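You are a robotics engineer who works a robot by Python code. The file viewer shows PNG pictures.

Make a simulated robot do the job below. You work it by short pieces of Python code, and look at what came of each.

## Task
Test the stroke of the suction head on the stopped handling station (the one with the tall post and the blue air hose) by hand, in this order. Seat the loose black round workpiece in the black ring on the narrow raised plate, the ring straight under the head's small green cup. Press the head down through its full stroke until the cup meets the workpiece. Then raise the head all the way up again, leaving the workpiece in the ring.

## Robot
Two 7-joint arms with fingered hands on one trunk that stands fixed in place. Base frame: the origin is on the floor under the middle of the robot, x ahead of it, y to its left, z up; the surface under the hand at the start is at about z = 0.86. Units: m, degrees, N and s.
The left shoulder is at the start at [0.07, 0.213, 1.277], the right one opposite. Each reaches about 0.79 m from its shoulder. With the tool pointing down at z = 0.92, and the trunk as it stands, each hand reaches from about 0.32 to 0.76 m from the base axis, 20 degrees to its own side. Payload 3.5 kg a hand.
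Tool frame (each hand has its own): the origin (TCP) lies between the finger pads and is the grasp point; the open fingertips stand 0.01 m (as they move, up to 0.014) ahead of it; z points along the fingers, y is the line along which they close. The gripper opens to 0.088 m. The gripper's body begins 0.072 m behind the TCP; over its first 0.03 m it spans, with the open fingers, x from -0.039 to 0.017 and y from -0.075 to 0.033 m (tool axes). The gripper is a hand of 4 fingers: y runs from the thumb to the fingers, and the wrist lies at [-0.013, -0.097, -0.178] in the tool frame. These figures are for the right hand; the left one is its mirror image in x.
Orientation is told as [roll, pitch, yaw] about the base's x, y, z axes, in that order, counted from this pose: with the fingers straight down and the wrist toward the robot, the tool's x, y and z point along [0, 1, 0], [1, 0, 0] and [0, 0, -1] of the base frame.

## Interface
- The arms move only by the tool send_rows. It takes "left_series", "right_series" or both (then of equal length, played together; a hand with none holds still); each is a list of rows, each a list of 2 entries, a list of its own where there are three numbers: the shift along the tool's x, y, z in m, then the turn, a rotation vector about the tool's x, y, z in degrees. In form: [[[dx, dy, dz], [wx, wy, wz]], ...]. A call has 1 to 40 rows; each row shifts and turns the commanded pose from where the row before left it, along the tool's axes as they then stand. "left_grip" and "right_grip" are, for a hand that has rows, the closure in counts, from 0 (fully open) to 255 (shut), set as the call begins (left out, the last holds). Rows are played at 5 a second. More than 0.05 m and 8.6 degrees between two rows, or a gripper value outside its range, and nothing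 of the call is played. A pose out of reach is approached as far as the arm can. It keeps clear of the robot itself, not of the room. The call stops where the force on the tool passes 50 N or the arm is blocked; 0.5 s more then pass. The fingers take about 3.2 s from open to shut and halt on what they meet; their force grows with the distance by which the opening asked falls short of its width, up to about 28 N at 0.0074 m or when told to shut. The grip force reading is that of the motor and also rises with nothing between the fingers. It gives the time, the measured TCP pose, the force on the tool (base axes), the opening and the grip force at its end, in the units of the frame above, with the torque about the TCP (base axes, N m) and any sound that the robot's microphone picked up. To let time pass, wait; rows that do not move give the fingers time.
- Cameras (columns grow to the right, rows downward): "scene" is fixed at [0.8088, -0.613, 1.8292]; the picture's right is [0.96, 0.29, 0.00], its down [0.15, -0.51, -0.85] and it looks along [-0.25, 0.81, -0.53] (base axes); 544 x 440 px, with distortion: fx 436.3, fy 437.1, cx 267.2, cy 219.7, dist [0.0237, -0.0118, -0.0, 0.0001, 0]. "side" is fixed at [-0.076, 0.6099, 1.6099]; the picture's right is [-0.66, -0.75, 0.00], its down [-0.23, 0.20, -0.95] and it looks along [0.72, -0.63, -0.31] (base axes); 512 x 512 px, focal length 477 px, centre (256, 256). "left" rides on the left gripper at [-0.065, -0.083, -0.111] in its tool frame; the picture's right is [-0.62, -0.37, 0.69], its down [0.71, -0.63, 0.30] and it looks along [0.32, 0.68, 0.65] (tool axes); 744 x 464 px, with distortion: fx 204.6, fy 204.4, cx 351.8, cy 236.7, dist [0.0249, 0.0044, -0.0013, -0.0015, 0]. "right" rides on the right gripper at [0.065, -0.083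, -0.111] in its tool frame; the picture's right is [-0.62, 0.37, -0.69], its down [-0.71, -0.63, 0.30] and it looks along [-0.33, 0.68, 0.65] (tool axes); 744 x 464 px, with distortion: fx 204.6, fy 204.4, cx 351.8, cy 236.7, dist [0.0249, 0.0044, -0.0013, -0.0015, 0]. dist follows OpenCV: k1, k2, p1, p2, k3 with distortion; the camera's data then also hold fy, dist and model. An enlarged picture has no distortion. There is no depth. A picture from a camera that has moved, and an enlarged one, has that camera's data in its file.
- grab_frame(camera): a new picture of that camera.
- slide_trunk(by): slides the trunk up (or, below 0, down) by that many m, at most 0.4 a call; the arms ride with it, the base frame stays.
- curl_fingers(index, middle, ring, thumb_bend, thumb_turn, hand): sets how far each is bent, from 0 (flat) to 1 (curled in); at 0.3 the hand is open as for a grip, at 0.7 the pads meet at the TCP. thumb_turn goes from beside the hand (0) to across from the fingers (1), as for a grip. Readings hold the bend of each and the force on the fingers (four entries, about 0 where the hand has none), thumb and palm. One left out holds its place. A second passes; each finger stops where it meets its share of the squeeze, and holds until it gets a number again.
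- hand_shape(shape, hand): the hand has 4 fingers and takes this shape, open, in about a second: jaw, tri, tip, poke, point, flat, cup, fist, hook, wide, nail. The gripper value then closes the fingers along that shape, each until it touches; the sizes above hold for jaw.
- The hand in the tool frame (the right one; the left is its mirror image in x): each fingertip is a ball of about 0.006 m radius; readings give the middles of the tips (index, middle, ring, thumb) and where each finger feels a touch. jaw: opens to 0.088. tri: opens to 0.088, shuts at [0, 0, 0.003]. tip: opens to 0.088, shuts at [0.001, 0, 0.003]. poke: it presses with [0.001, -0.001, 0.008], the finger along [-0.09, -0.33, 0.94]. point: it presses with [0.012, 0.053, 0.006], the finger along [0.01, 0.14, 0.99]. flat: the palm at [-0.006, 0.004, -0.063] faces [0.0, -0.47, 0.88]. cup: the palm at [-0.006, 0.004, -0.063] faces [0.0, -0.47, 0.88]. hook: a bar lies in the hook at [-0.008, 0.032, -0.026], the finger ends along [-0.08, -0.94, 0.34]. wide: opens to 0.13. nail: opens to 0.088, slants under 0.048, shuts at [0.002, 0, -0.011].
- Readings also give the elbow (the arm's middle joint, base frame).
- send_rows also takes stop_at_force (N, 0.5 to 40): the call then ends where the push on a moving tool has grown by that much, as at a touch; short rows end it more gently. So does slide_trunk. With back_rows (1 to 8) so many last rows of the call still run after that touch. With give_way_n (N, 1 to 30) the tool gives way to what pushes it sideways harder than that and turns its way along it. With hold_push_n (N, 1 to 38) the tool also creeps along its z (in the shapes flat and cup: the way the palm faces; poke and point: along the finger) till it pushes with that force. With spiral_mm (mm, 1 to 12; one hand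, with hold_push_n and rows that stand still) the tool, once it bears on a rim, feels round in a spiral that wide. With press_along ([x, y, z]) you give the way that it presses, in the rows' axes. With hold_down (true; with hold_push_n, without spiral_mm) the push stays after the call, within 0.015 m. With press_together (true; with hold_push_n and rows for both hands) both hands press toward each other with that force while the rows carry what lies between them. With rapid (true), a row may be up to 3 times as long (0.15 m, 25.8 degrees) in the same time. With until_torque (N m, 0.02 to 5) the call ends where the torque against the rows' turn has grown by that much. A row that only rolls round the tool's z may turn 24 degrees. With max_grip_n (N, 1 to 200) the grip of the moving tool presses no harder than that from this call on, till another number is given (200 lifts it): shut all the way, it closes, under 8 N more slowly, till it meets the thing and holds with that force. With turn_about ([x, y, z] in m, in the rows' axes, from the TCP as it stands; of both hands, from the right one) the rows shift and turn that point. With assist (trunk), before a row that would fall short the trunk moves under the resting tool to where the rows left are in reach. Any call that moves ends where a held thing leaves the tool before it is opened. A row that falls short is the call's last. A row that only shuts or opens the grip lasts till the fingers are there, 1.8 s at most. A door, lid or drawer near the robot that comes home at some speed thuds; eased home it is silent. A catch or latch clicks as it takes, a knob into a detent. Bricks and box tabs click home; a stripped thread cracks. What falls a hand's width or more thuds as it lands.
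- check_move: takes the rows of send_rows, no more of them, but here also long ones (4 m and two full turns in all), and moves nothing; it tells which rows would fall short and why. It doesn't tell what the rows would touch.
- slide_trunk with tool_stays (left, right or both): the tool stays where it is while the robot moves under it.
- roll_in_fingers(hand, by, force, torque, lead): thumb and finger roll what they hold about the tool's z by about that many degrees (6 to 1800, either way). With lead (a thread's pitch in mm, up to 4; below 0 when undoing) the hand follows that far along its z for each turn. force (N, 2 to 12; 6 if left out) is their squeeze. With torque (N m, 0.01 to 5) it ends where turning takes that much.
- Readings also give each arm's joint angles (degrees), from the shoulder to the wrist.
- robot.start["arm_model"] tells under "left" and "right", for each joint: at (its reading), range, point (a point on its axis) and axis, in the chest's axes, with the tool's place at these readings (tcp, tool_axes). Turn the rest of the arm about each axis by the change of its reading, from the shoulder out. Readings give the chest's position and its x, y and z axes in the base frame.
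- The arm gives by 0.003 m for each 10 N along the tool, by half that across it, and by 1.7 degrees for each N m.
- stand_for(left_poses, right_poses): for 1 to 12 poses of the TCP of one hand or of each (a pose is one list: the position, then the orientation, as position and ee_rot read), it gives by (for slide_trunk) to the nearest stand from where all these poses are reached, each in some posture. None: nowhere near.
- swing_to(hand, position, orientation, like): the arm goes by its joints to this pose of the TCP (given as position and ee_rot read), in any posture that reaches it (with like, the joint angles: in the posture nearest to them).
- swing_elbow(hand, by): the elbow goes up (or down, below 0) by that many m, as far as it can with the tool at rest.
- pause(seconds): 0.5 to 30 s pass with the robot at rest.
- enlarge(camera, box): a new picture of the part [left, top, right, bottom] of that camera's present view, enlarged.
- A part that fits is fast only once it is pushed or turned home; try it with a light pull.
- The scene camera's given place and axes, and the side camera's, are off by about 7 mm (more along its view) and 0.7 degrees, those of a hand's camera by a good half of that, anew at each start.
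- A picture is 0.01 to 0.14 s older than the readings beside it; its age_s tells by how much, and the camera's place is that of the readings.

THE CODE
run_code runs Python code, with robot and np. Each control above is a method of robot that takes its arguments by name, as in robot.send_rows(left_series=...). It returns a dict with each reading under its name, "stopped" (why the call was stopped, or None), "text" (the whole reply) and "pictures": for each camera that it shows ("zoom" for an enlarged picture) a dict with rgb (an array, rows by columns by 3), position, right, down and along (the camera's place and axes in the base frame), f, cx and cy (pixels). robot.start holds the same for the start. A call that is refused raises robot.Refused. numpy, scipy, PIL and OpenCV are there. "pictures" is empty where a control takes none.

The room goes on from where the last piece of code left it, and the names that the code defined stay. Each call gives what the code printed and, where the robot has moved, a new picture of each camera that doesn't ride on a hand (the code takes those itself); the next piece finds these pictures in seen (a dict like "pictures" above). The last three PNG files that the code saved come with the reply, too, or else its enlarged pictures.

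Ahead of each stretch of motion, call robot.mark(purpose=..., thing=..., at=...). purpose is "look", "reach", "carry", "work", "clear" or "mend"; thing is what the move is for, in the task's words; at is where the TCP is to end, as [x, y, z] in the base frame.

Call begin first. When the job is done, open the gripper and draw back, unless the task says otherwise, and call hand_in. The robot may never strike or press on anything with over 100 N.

Request:
begin()

```text
The code runs in /workdir/runs/start0.
time_s: 0.0
left_position: [0.5058, 0.2349, 1.5473]
left_ee_rot: [-0.1, 0.1, 0.0]
left_contact_force: [-0.2, 0.2, 0.2]
left_torque: [0.0, 0.01, 0.01]
left_finger_gap: 0.0875
left_finger_force: 0.1
left_shape: jaw
left_bend: [0.3, 0.3, 0.3, 0.3, 0.97]
left_finger forces: [0.0, 0.0, 0.0, 0.0, 0.1, 0.0]
left_fingertips: [[-0.0052, 0.0481, 0.002], [0.0092, 0.051, 0.0026], [0.023, 0.0498, 0.0002], [0.0006, -0.0502, 0.0012]]
left_joint angles: [167.2, 2.7, -2.3, 47.9, -0.2, -82.2, -3.4]
left_elbow: [0.1663, 0.2265, 1.5593]
right_position: [0.4879, -0.0988, 1.5761]
right_ee_rot: [0.1, 0.1, 0.1]
right_contact_force: [-0.1, -1.0, -0.2]
right_torque: [0.02, -0.01, 0.03]
right_finger_gap: 0.0878
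right_finger_force: 0.0
right_shape: jaw
right_bend: [0.3, 0.3, 0.3, 0.3, 0.97]
right_finger forces: [0.1, 0.0, 0.1, 0.0, 0.0, 0.0]
right_fingertips: [[0.0048, 0.0486, 0.0019], [-0.0089, 0.0496, 0.0041], [-0.023, 0.0503, -0.0002], [0.0006, -0.0499, 0.0009]]
right_joint angles: [162.3, -9.0, 6.1, 31.3, 2.2, -93.4, 8.6]
right_elbow: [0.1842, -0.1609, 1.5459]
trunk travel left (down, up): [-0.84, 0.0]
chest position: [0.0039, 0.0002, 1.2772]
chest axes: [[1.0, -0.0004, -0.0026], [0.0004, 1.0, -0.0005], [0.0026, 0.0005, 1.0]]
at 0 s; pictures: scene, side
```

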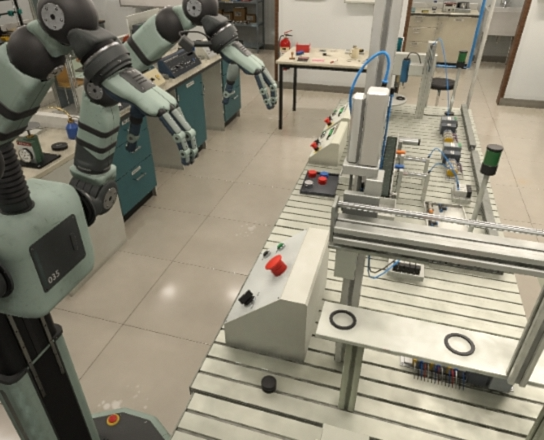

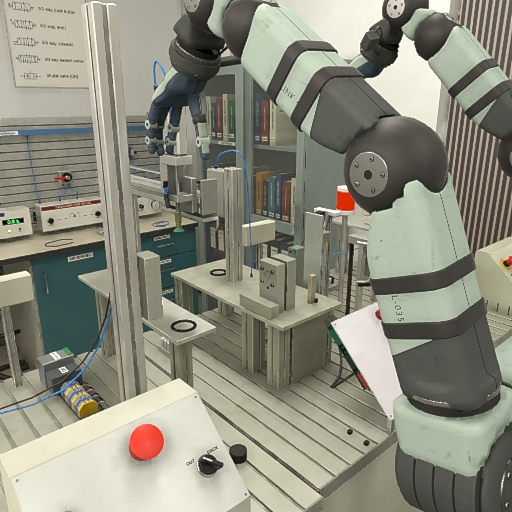

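```python
from PIL import Image
import cv2, json
print(robot.start.keys())
def save(p,name,scale=1):
    im=Image.fromarray(np.asarray(p['rgb']).astype(np.uint8))
    if scale!=1: im=im.resize((int(im.width*scale),int(im.height*scale)),Image.LANCZOS)
    im.save(name)
P0=robot.start['pictures']
for k,v in P0.items():
    print(k,{a:b for a,b in v.items() if a!='rgb'})
save(P0['scene'],'scene.png',2); save(P0['side'],'side.png',2)
print(robot.start['arm_model'])
```

```text
dict_keys(['stopped', 'text', 'time_s', 'left_position', 'left_ee_rot', 'left_contact_force', 'left_torque', 'left_finger_gap', 'left_finger_force', 'left_shape', 'left_bend', 'left_finger forces', 'left_fingertips', 'left_joint angles', 'left_elbow', 'right_position', 'right_ee_rot', 'right_contact_force', 'right_torque', 'right_finger_gap', 'right_finger_force', 'right_shape', 'right_bend', 'right_finger forces', 'right_fingertips', 'right_joint angles', 'right_elbow', 'trunk travel left (down, up)', 'chest position', 'chest axes', 'pictures', 'arm_model'])
scene {'position': array([ 0.8088, -0.613 ,  1.8292]), 'right': array([0.9568, 0.2909, 0.    ]), 'down': array([ 0.1545, -0.5082, -0.8473]), 'along': array([-0.2464,  0.8106, -0.5312]), 'f': 436.3, 'cx': 267.2, 'cy': 219.7, 'fy': 437.1, 'dist': array([ 0.0237, -0.0118, -0.    ,  0.0001,  0.    ]), 'model': 'radial', 'age_s': 0.12}
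right {'position': array([ 0.4049, -0.032 ,  1.6873]), 'right': array([ 0.3686, -0.619 ,  0.6935]), 'down': array([-0.631 , -0.7145, -0.3023]), 'along': array([ 0.6826, -0.3262, -0.6539]), 'f': 204.6, 'cx': 351.8, 'cy': 236.7, 'fy': 204.4, 'dist': array([ 0.0249,  0.0044, -0.0013, -0.0015,  0.    ]), 'model': 'radial', 'age_s': 0.126}
left {'position': array([0.4241, 0.1694, 1.6586]), 'right': array([-0.3697, -0.6205, -0.6917]), 'down': array([-0.6305,  0.7143, -0.3037]), 'along': array([ 0.6825,  0.3237, -0.6553]), 'f': 204.6, 'cx': 351.8, 'cy': 236.7, 'fy': 204.4, 'dist': array([ 0.0249,  0.0044, -0.0013, -0.0015,  0.    ]), 'model': 'radial', 'age_s': 0.105}
side {'position': array([-0.076 ,  0.6099,  1.6099]), 'right': array([-0.6588, -0.7523,  0.    ]), 'down': array([-0.231 ,  0.2023, -0.9517]), 'along': array([ 0.716 , -0.6269, -0.3071]), 'f': 477.1, 'cx': 256.0, 'cy': 256.0, 'age_s': 0.117}
{'left': {'at': [167.2, 2.73, -2.32, 47.91, -0.21, -82.19, -3.4], 'range': [[-66.0, 170.0], [-23.0, 147.0], [-147.0, 147.0], [2.0, 144.0], [-84.0, 84.0], [-115.0, 115.0], [-172.0, 172.0]], 'point': [[0.0667, 0.1448, 0.0004], [0.0667, 0.2123, 0.0004], [0.0861, 0.2164, 0.0867], [0.1595, 0.2274, 0.2817], [0.338, 0.2413, 0.4153], [0.4009, 0.2455, 0.4508], [0.4342, 0.2455, 0.4069]], 'axis': [[0.0, -1.0, -0.0005], [-0.9757, -0.0001, 0.219], [-0.2188, -0.0472, -0.9746], [-0.05, 0.9981, -0.0371], [-0.4909, 0.0078, 0.8712], [0.0468, -0.9983, 0.0353], [-0.6046, -0.0002, 0.7966]], 'slides': [False, False, False, False, False, False, False], 'tcp': [0.4984, 0.2329, 0.2733], 'tool_axes': [[0.0004, 1.0, 0.0005], [1.0, -0.0004, 0.0035], [0.0035, 0.0005, -1.0]]}, 'right': {'at': [162.28, -8.96, 6.09, 31.28, 2.23, -93.42, 8.6], 'range': [[-66.0, 170.0], [-23.0, 147.0], [-147.0, 147.0], [2.0, 144.0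], [-84.0, 84.0], [-115.0, 115.0], [-172.0, 172.0]], 'point': [[0.0667, -0.146, 0.0003], [0.0667, -0.2135, 0.0002], [0.0931, -0.1998, 0.0836], [0.182, -0.1647, 0.269], [0.3281, -0.1235, 0.433], [0.3824, -0.1127, 0.4796], [0.4156, -0.1127, 0.4358]], 'axis': [[0.0, -1.0, -0.0005], [0.9533, 0.0002, -0.3019], [0.2983, 0.1552, 0.9418], [-0.1479, 0.9823, -0.115], [0.6511, 0.0092, -0.7589], [0.1189, -0.9888, 0.09], [0.6052, 0.0003, -0.7961]], 'slides': [False, False, False, False, False, False, False], 'tcp': [0.48, -0.1, 0.3022], 'tool_axes': [[0.0002, 1.0, 0.0005], [1.0, -0.0002, 0.0042], [0.0042, 0.0005, -1.0]]}}
at 0 s; pictures: scene.png, side.png
```

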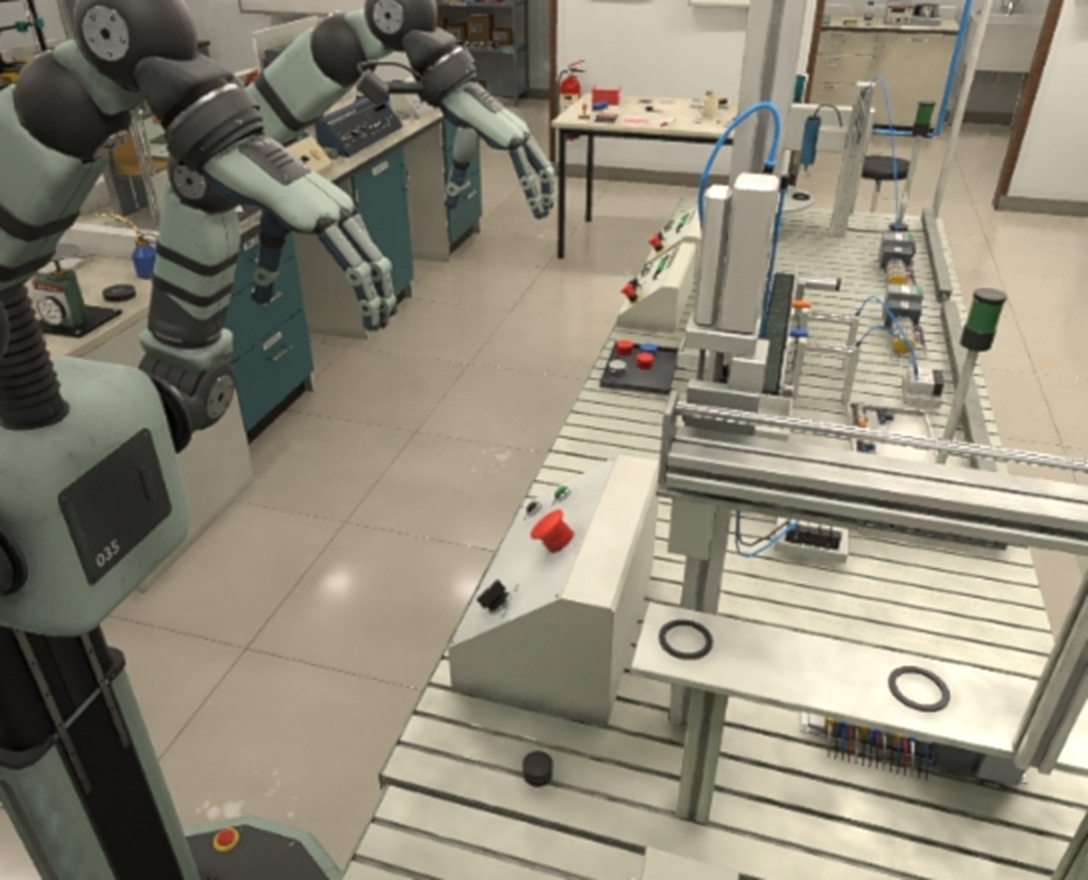

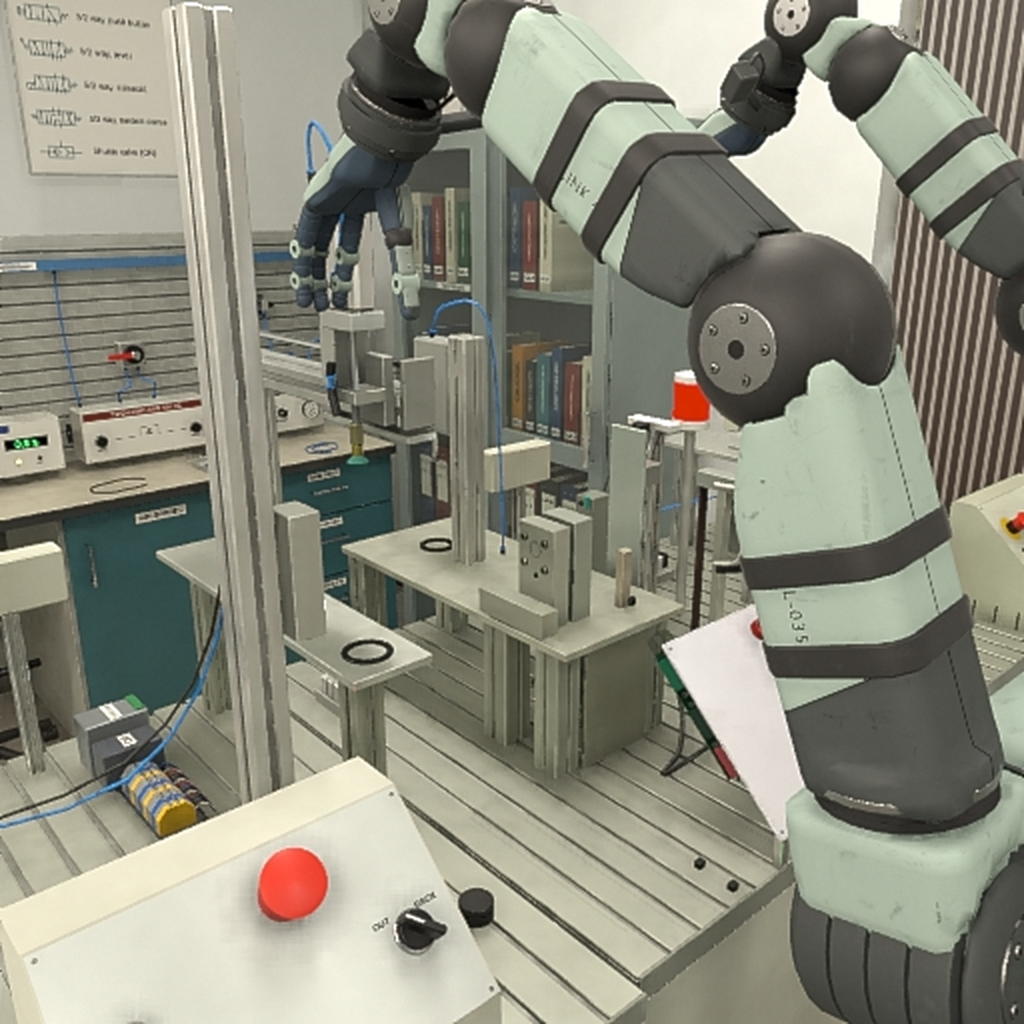

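```python
z1=robot.enlarge(camera='side',box=[130,120,250,250])['pictures']['zoom']
print({a:b for a,b in z1.items() if a!='rgb'}, z1['rgb'].shape)
save(z1,'z1.png',1.5)
save(P0['left'],'l.png',2); save(P0['right'],'r.png',2)
```

```text
{'position': array([-0.076 ,  0.6099,  1.6099]), 'right': array([-0.6588, -0.7523,  0.    ]), 'down': array([-0.231 ,  0.2023, -0.9517]), 'along': array([ 0.716 , -0.6269, -0.3071]), 'f': 1879.0, 'cx': 515.9, 'cy': 535.6, 'age_s': 0.117} (512, 512, 3)
at 0 s; pictures: z1.png, l.png, r.png
```

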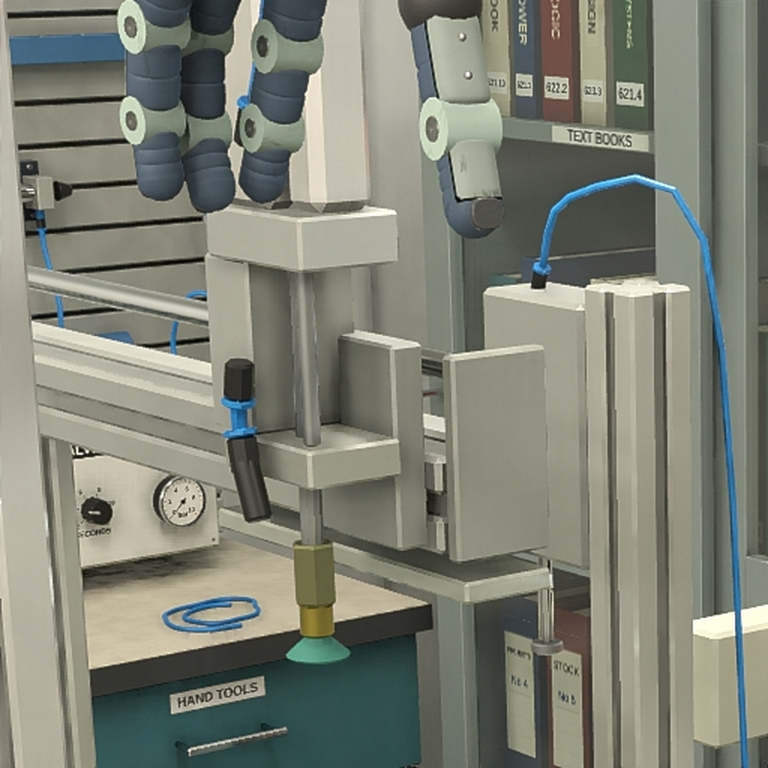

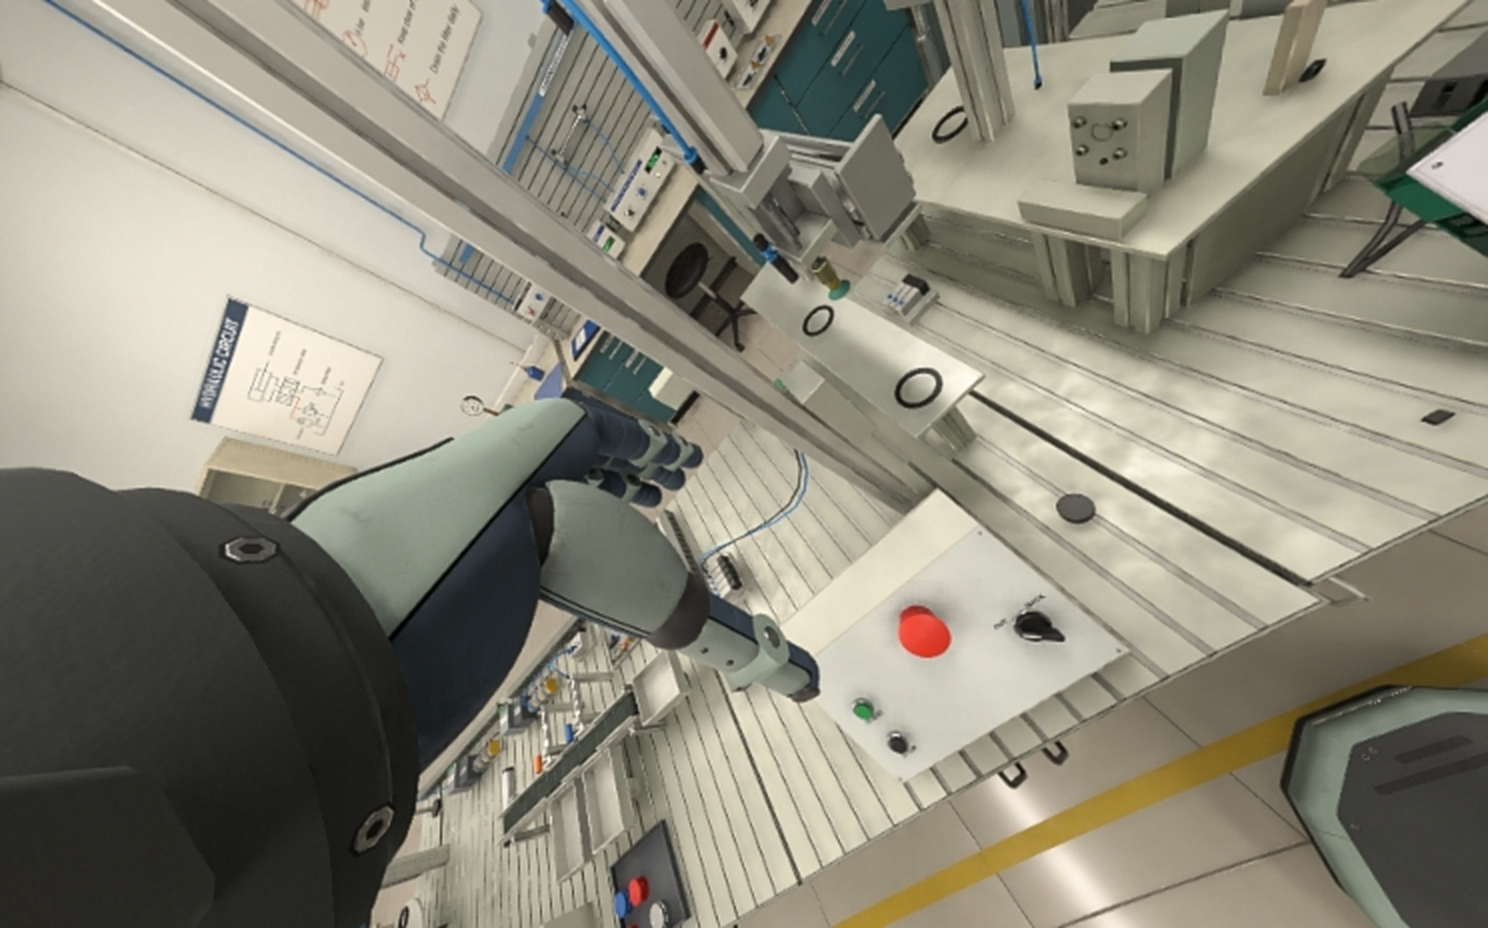

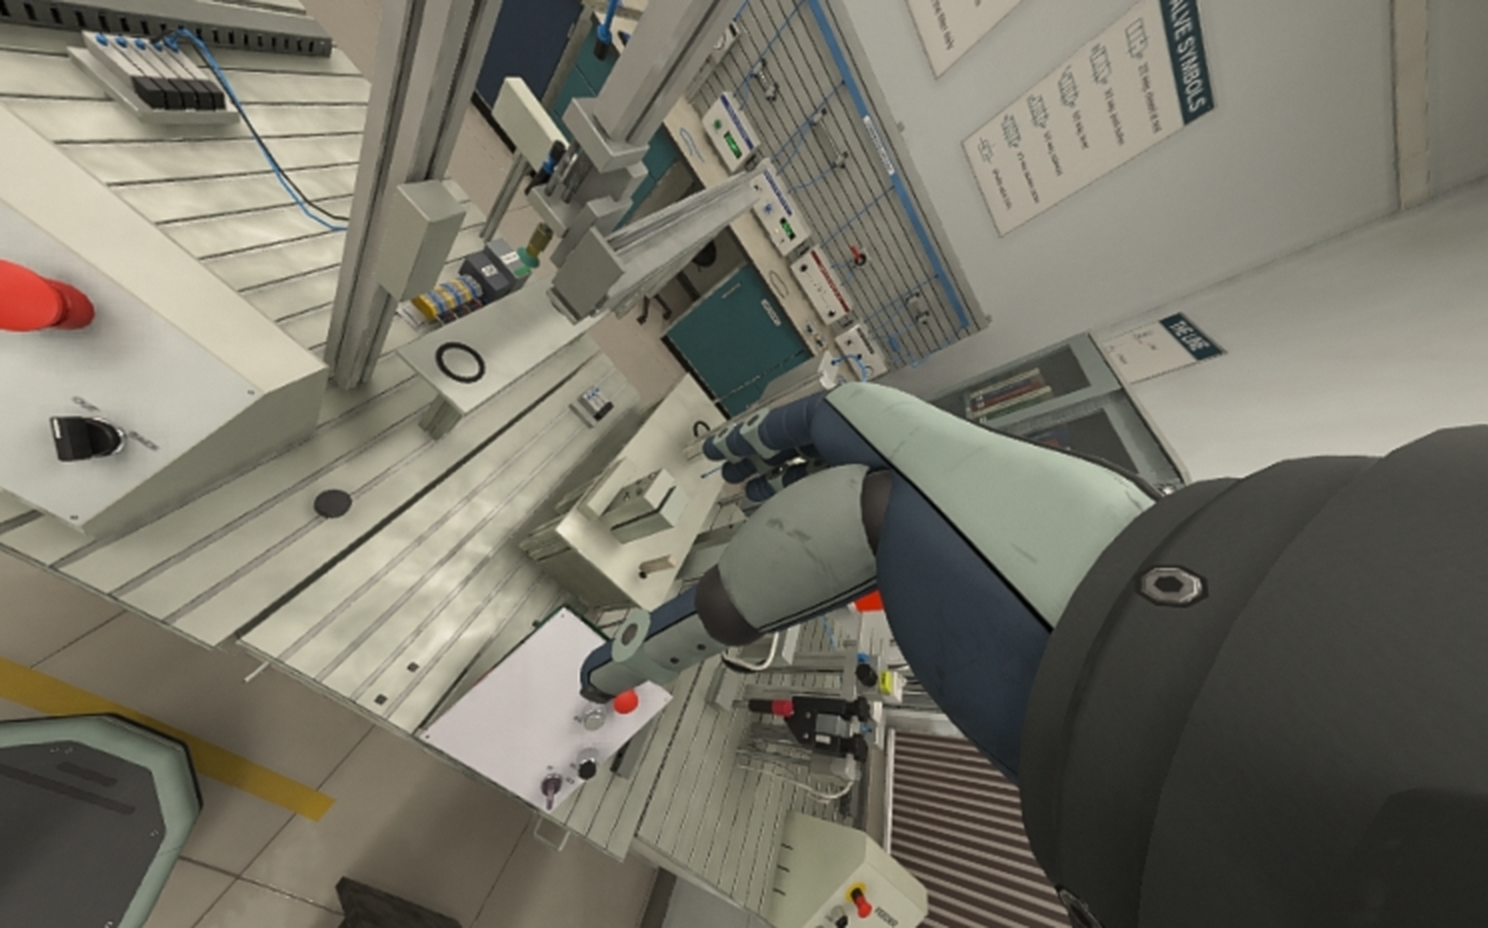

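```python
Z={}
def zoom(cam,box,name,scale=2):
    z=robot.enlarge(camera=cam,box=box)['pictures']['zoom']
    Z[name]=z; z['scale']=scale
    save(z,name+'.png',scale)
    print(name,z['rgb'].shape,z['f'],z['cx'],z['cy'])
    return z
zoom('scene',[315,40,425,260],'sc_head')
zoom('left',[330,20,480,170],'l_head')
zoom('right',[220,20,370,170],'r_head')
```

```text
sc_head (442, 544, 3) 880.2 65.3 360.4
l_head (462, 744, 3) 658.0 202.9 673.4
r_head (462, 744, 3) 655.8 550.3 671.7
at 0 s; pictures: sc_head.png, l_head.png, r_head.png
```

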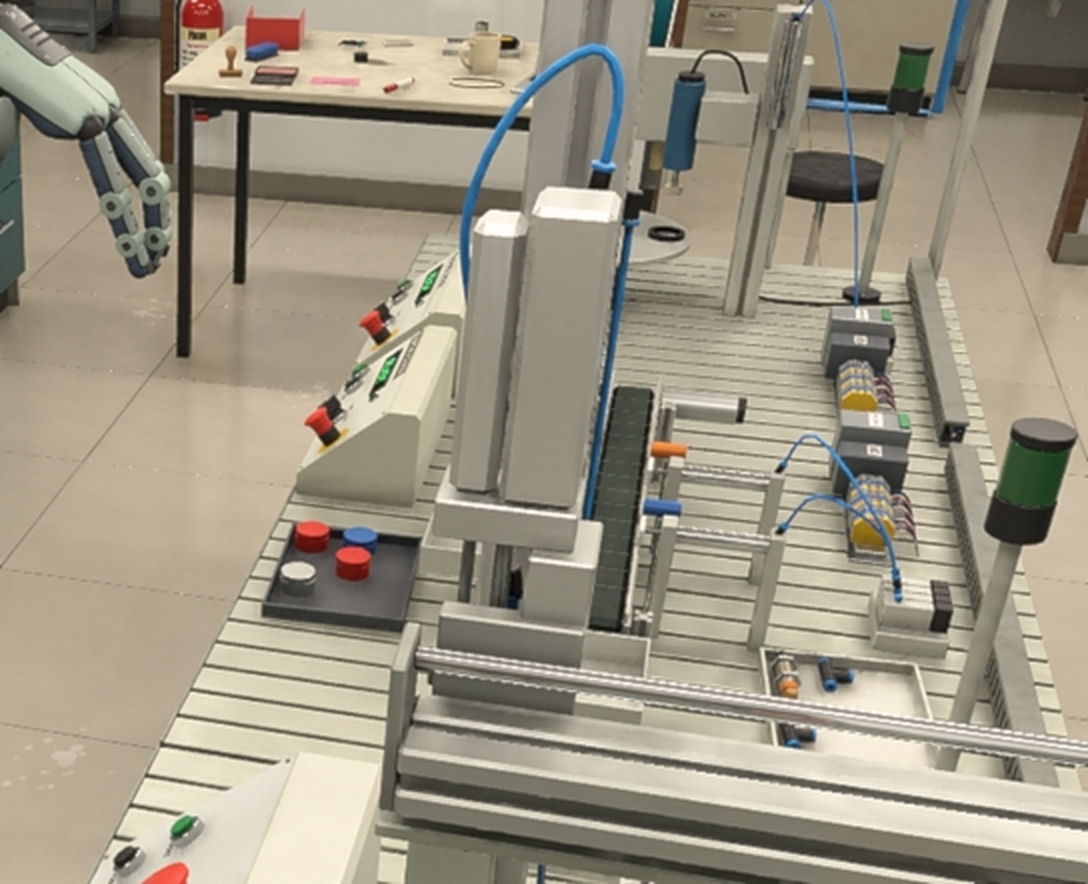

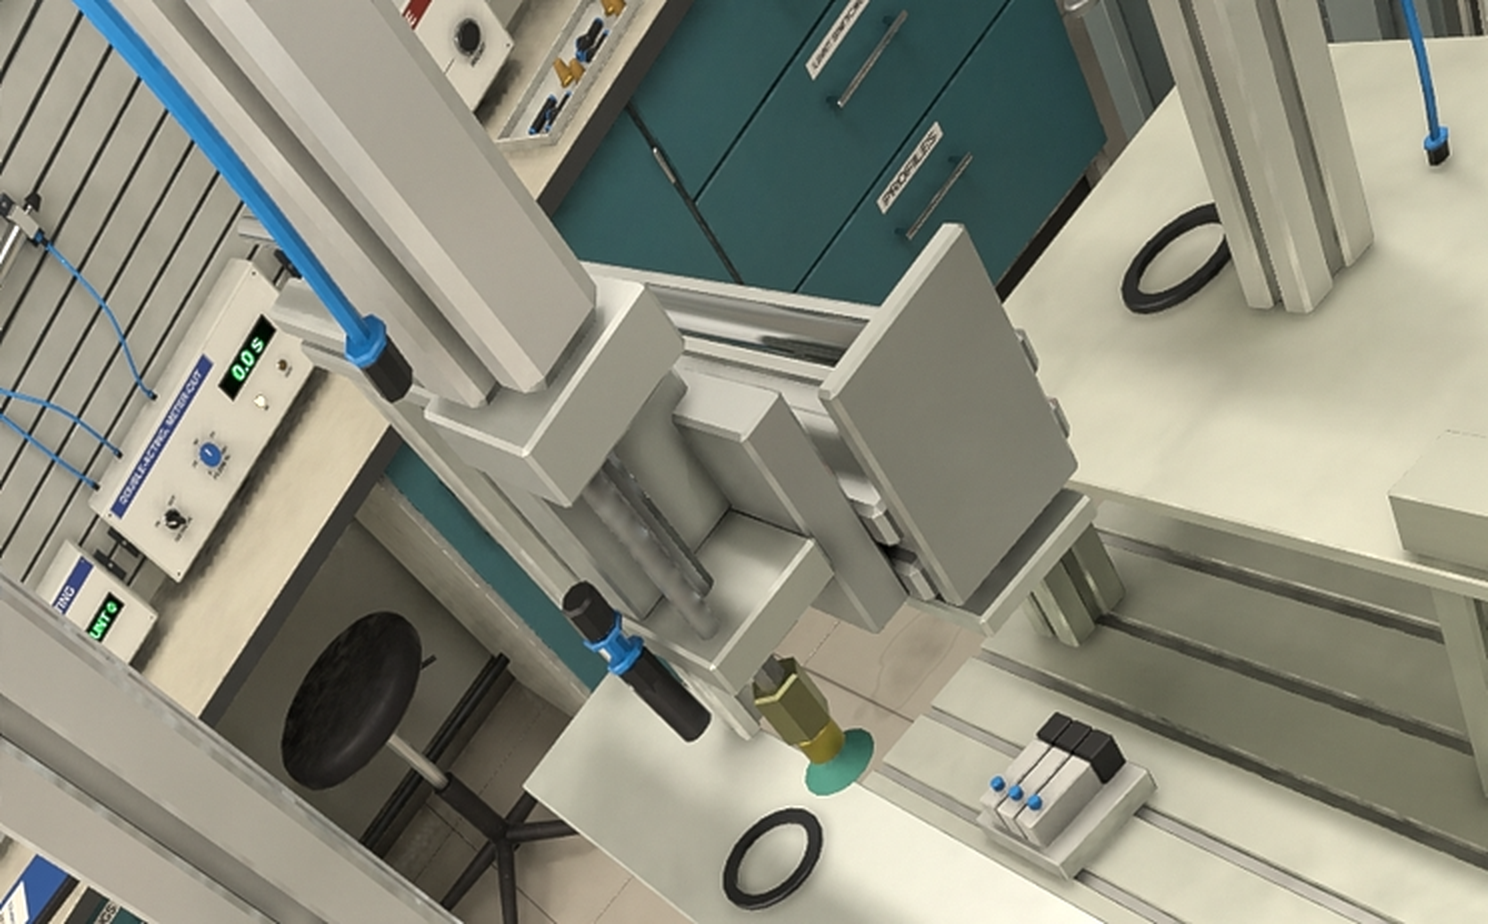

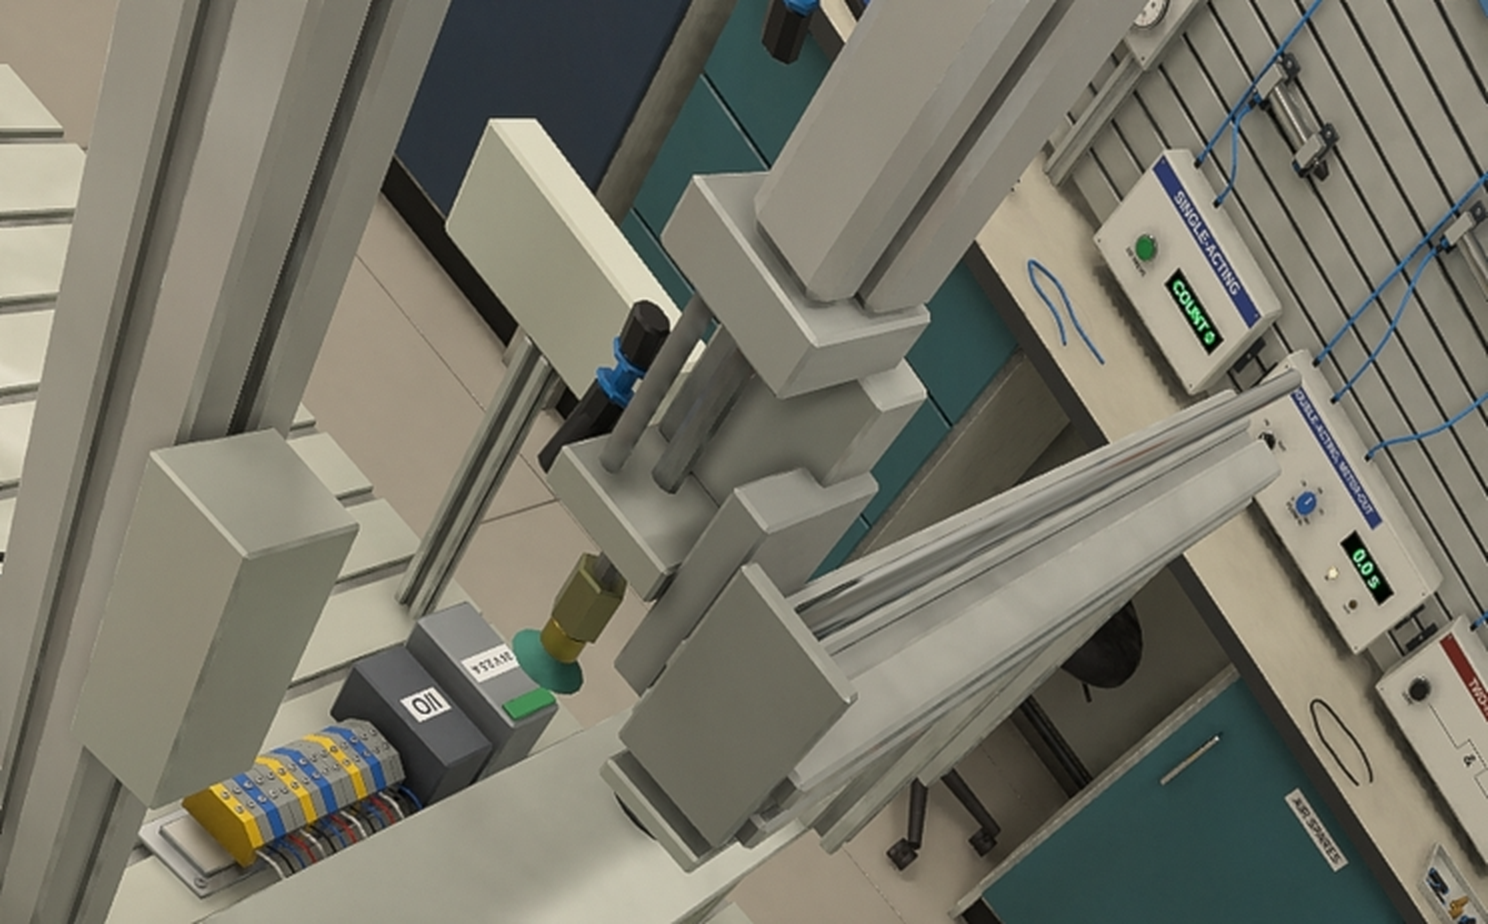

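```python
zoom('scene',[240,290,390,410],'sc_ring')
zoom('left',[430,160,560,275],'l_ring')
zoom('right',[140,155,260,275],'r_ring')
```

```text
sc_ring (442, 544, 3) 1585.5 98.7 -250.3
l_ring (462, 744, 3) 825.9 -194.8 307.4
r_ring (462, 744, 3) 794.9 945.7 313.5
at 0 s; pictures: sc_ring.png, l_ring.png, r_ring.png
```

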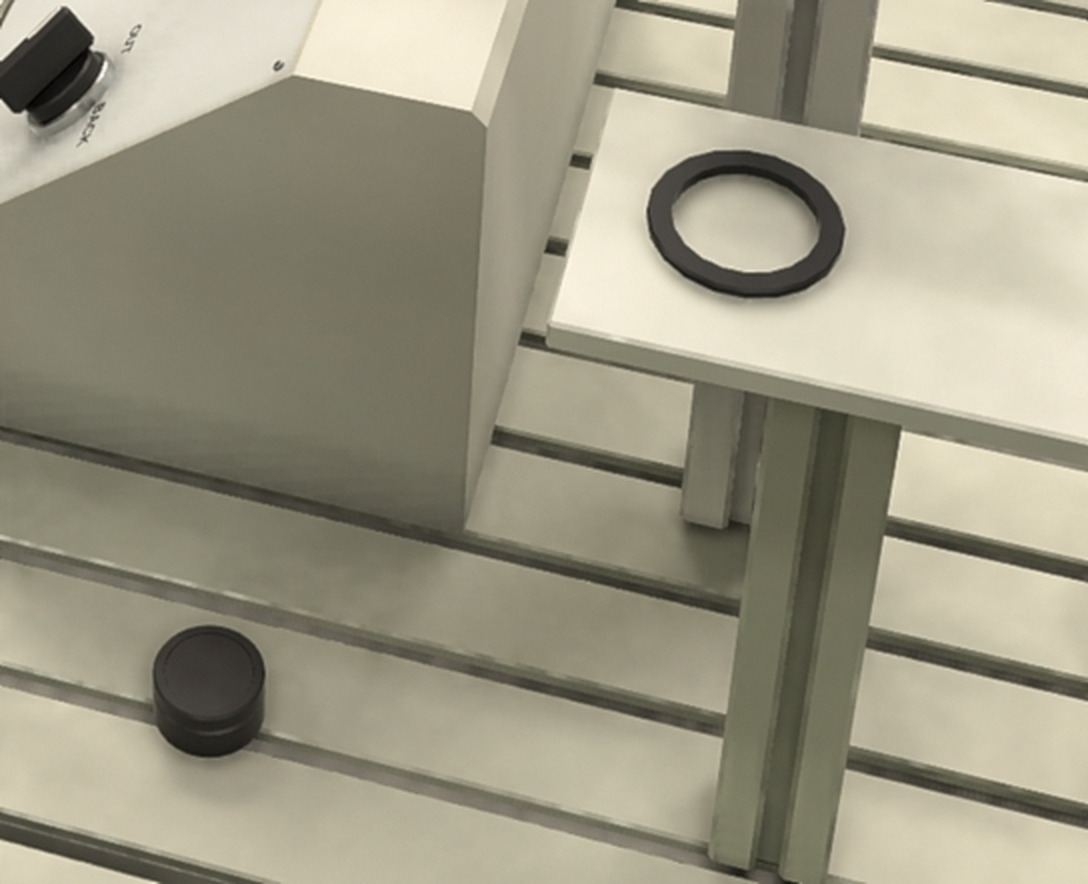

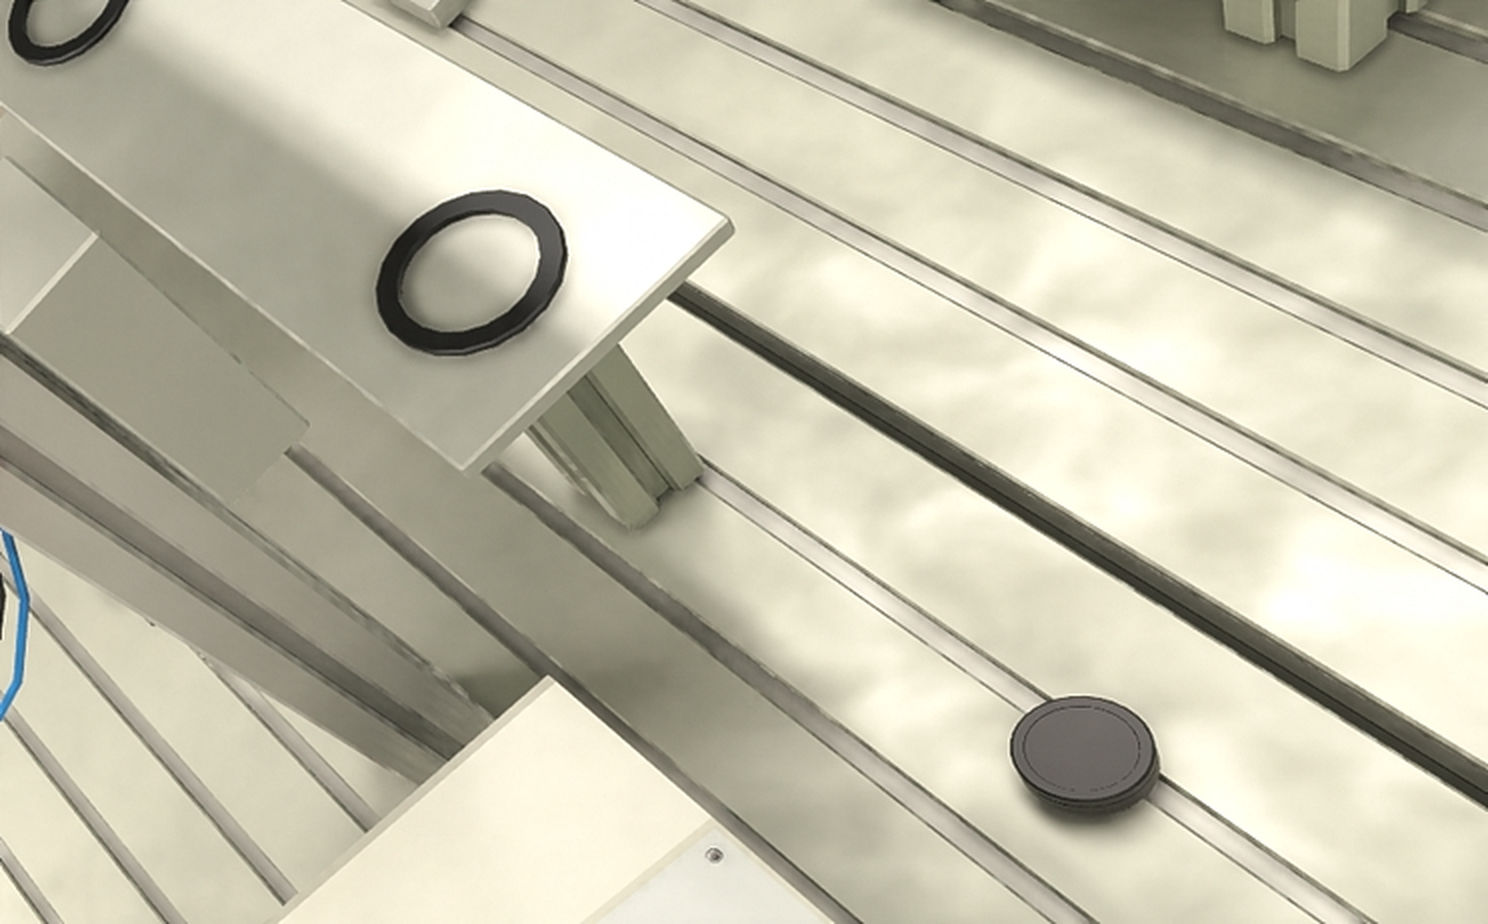

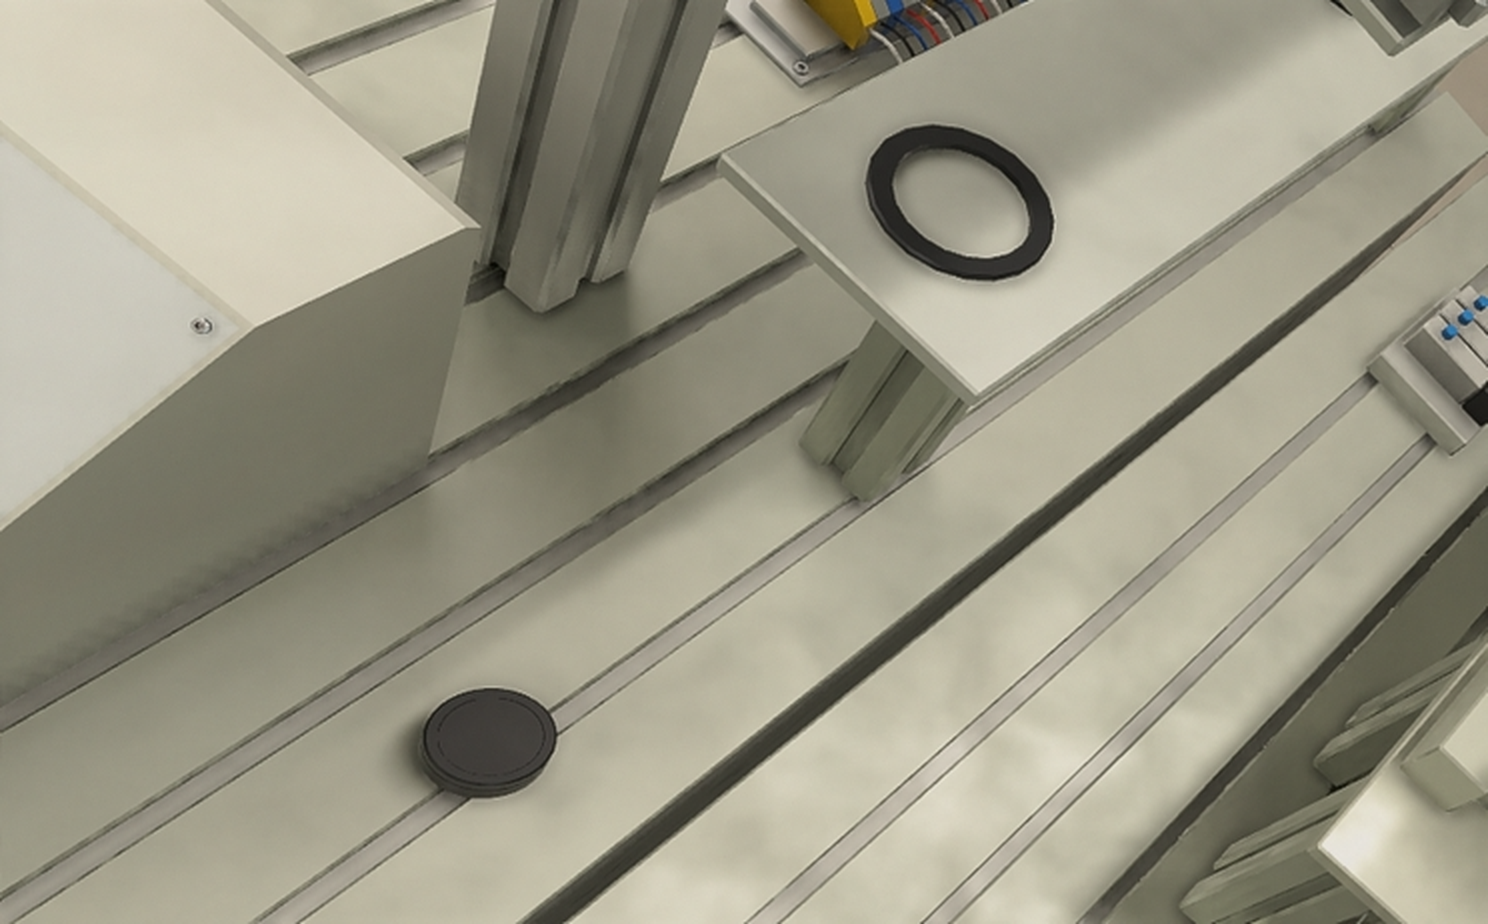

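```python
zoom('side',[120,290,300,470],'si_ring')
zoom('side',[100,40,320,260],'si_head')
zoom('side',[140,140,240,240],'si_head2')
```

```text
si_ring (512, 512, 3) 1357.0 386.8 -96.7
si_head (512, 512, 3) 1110.3 363.1 502.7
si_head2 (512, 512, 3) 2442.7 593.9 593.9
at 0 s; pictures: si_ring.png, si_head.png, si_head2.png
```

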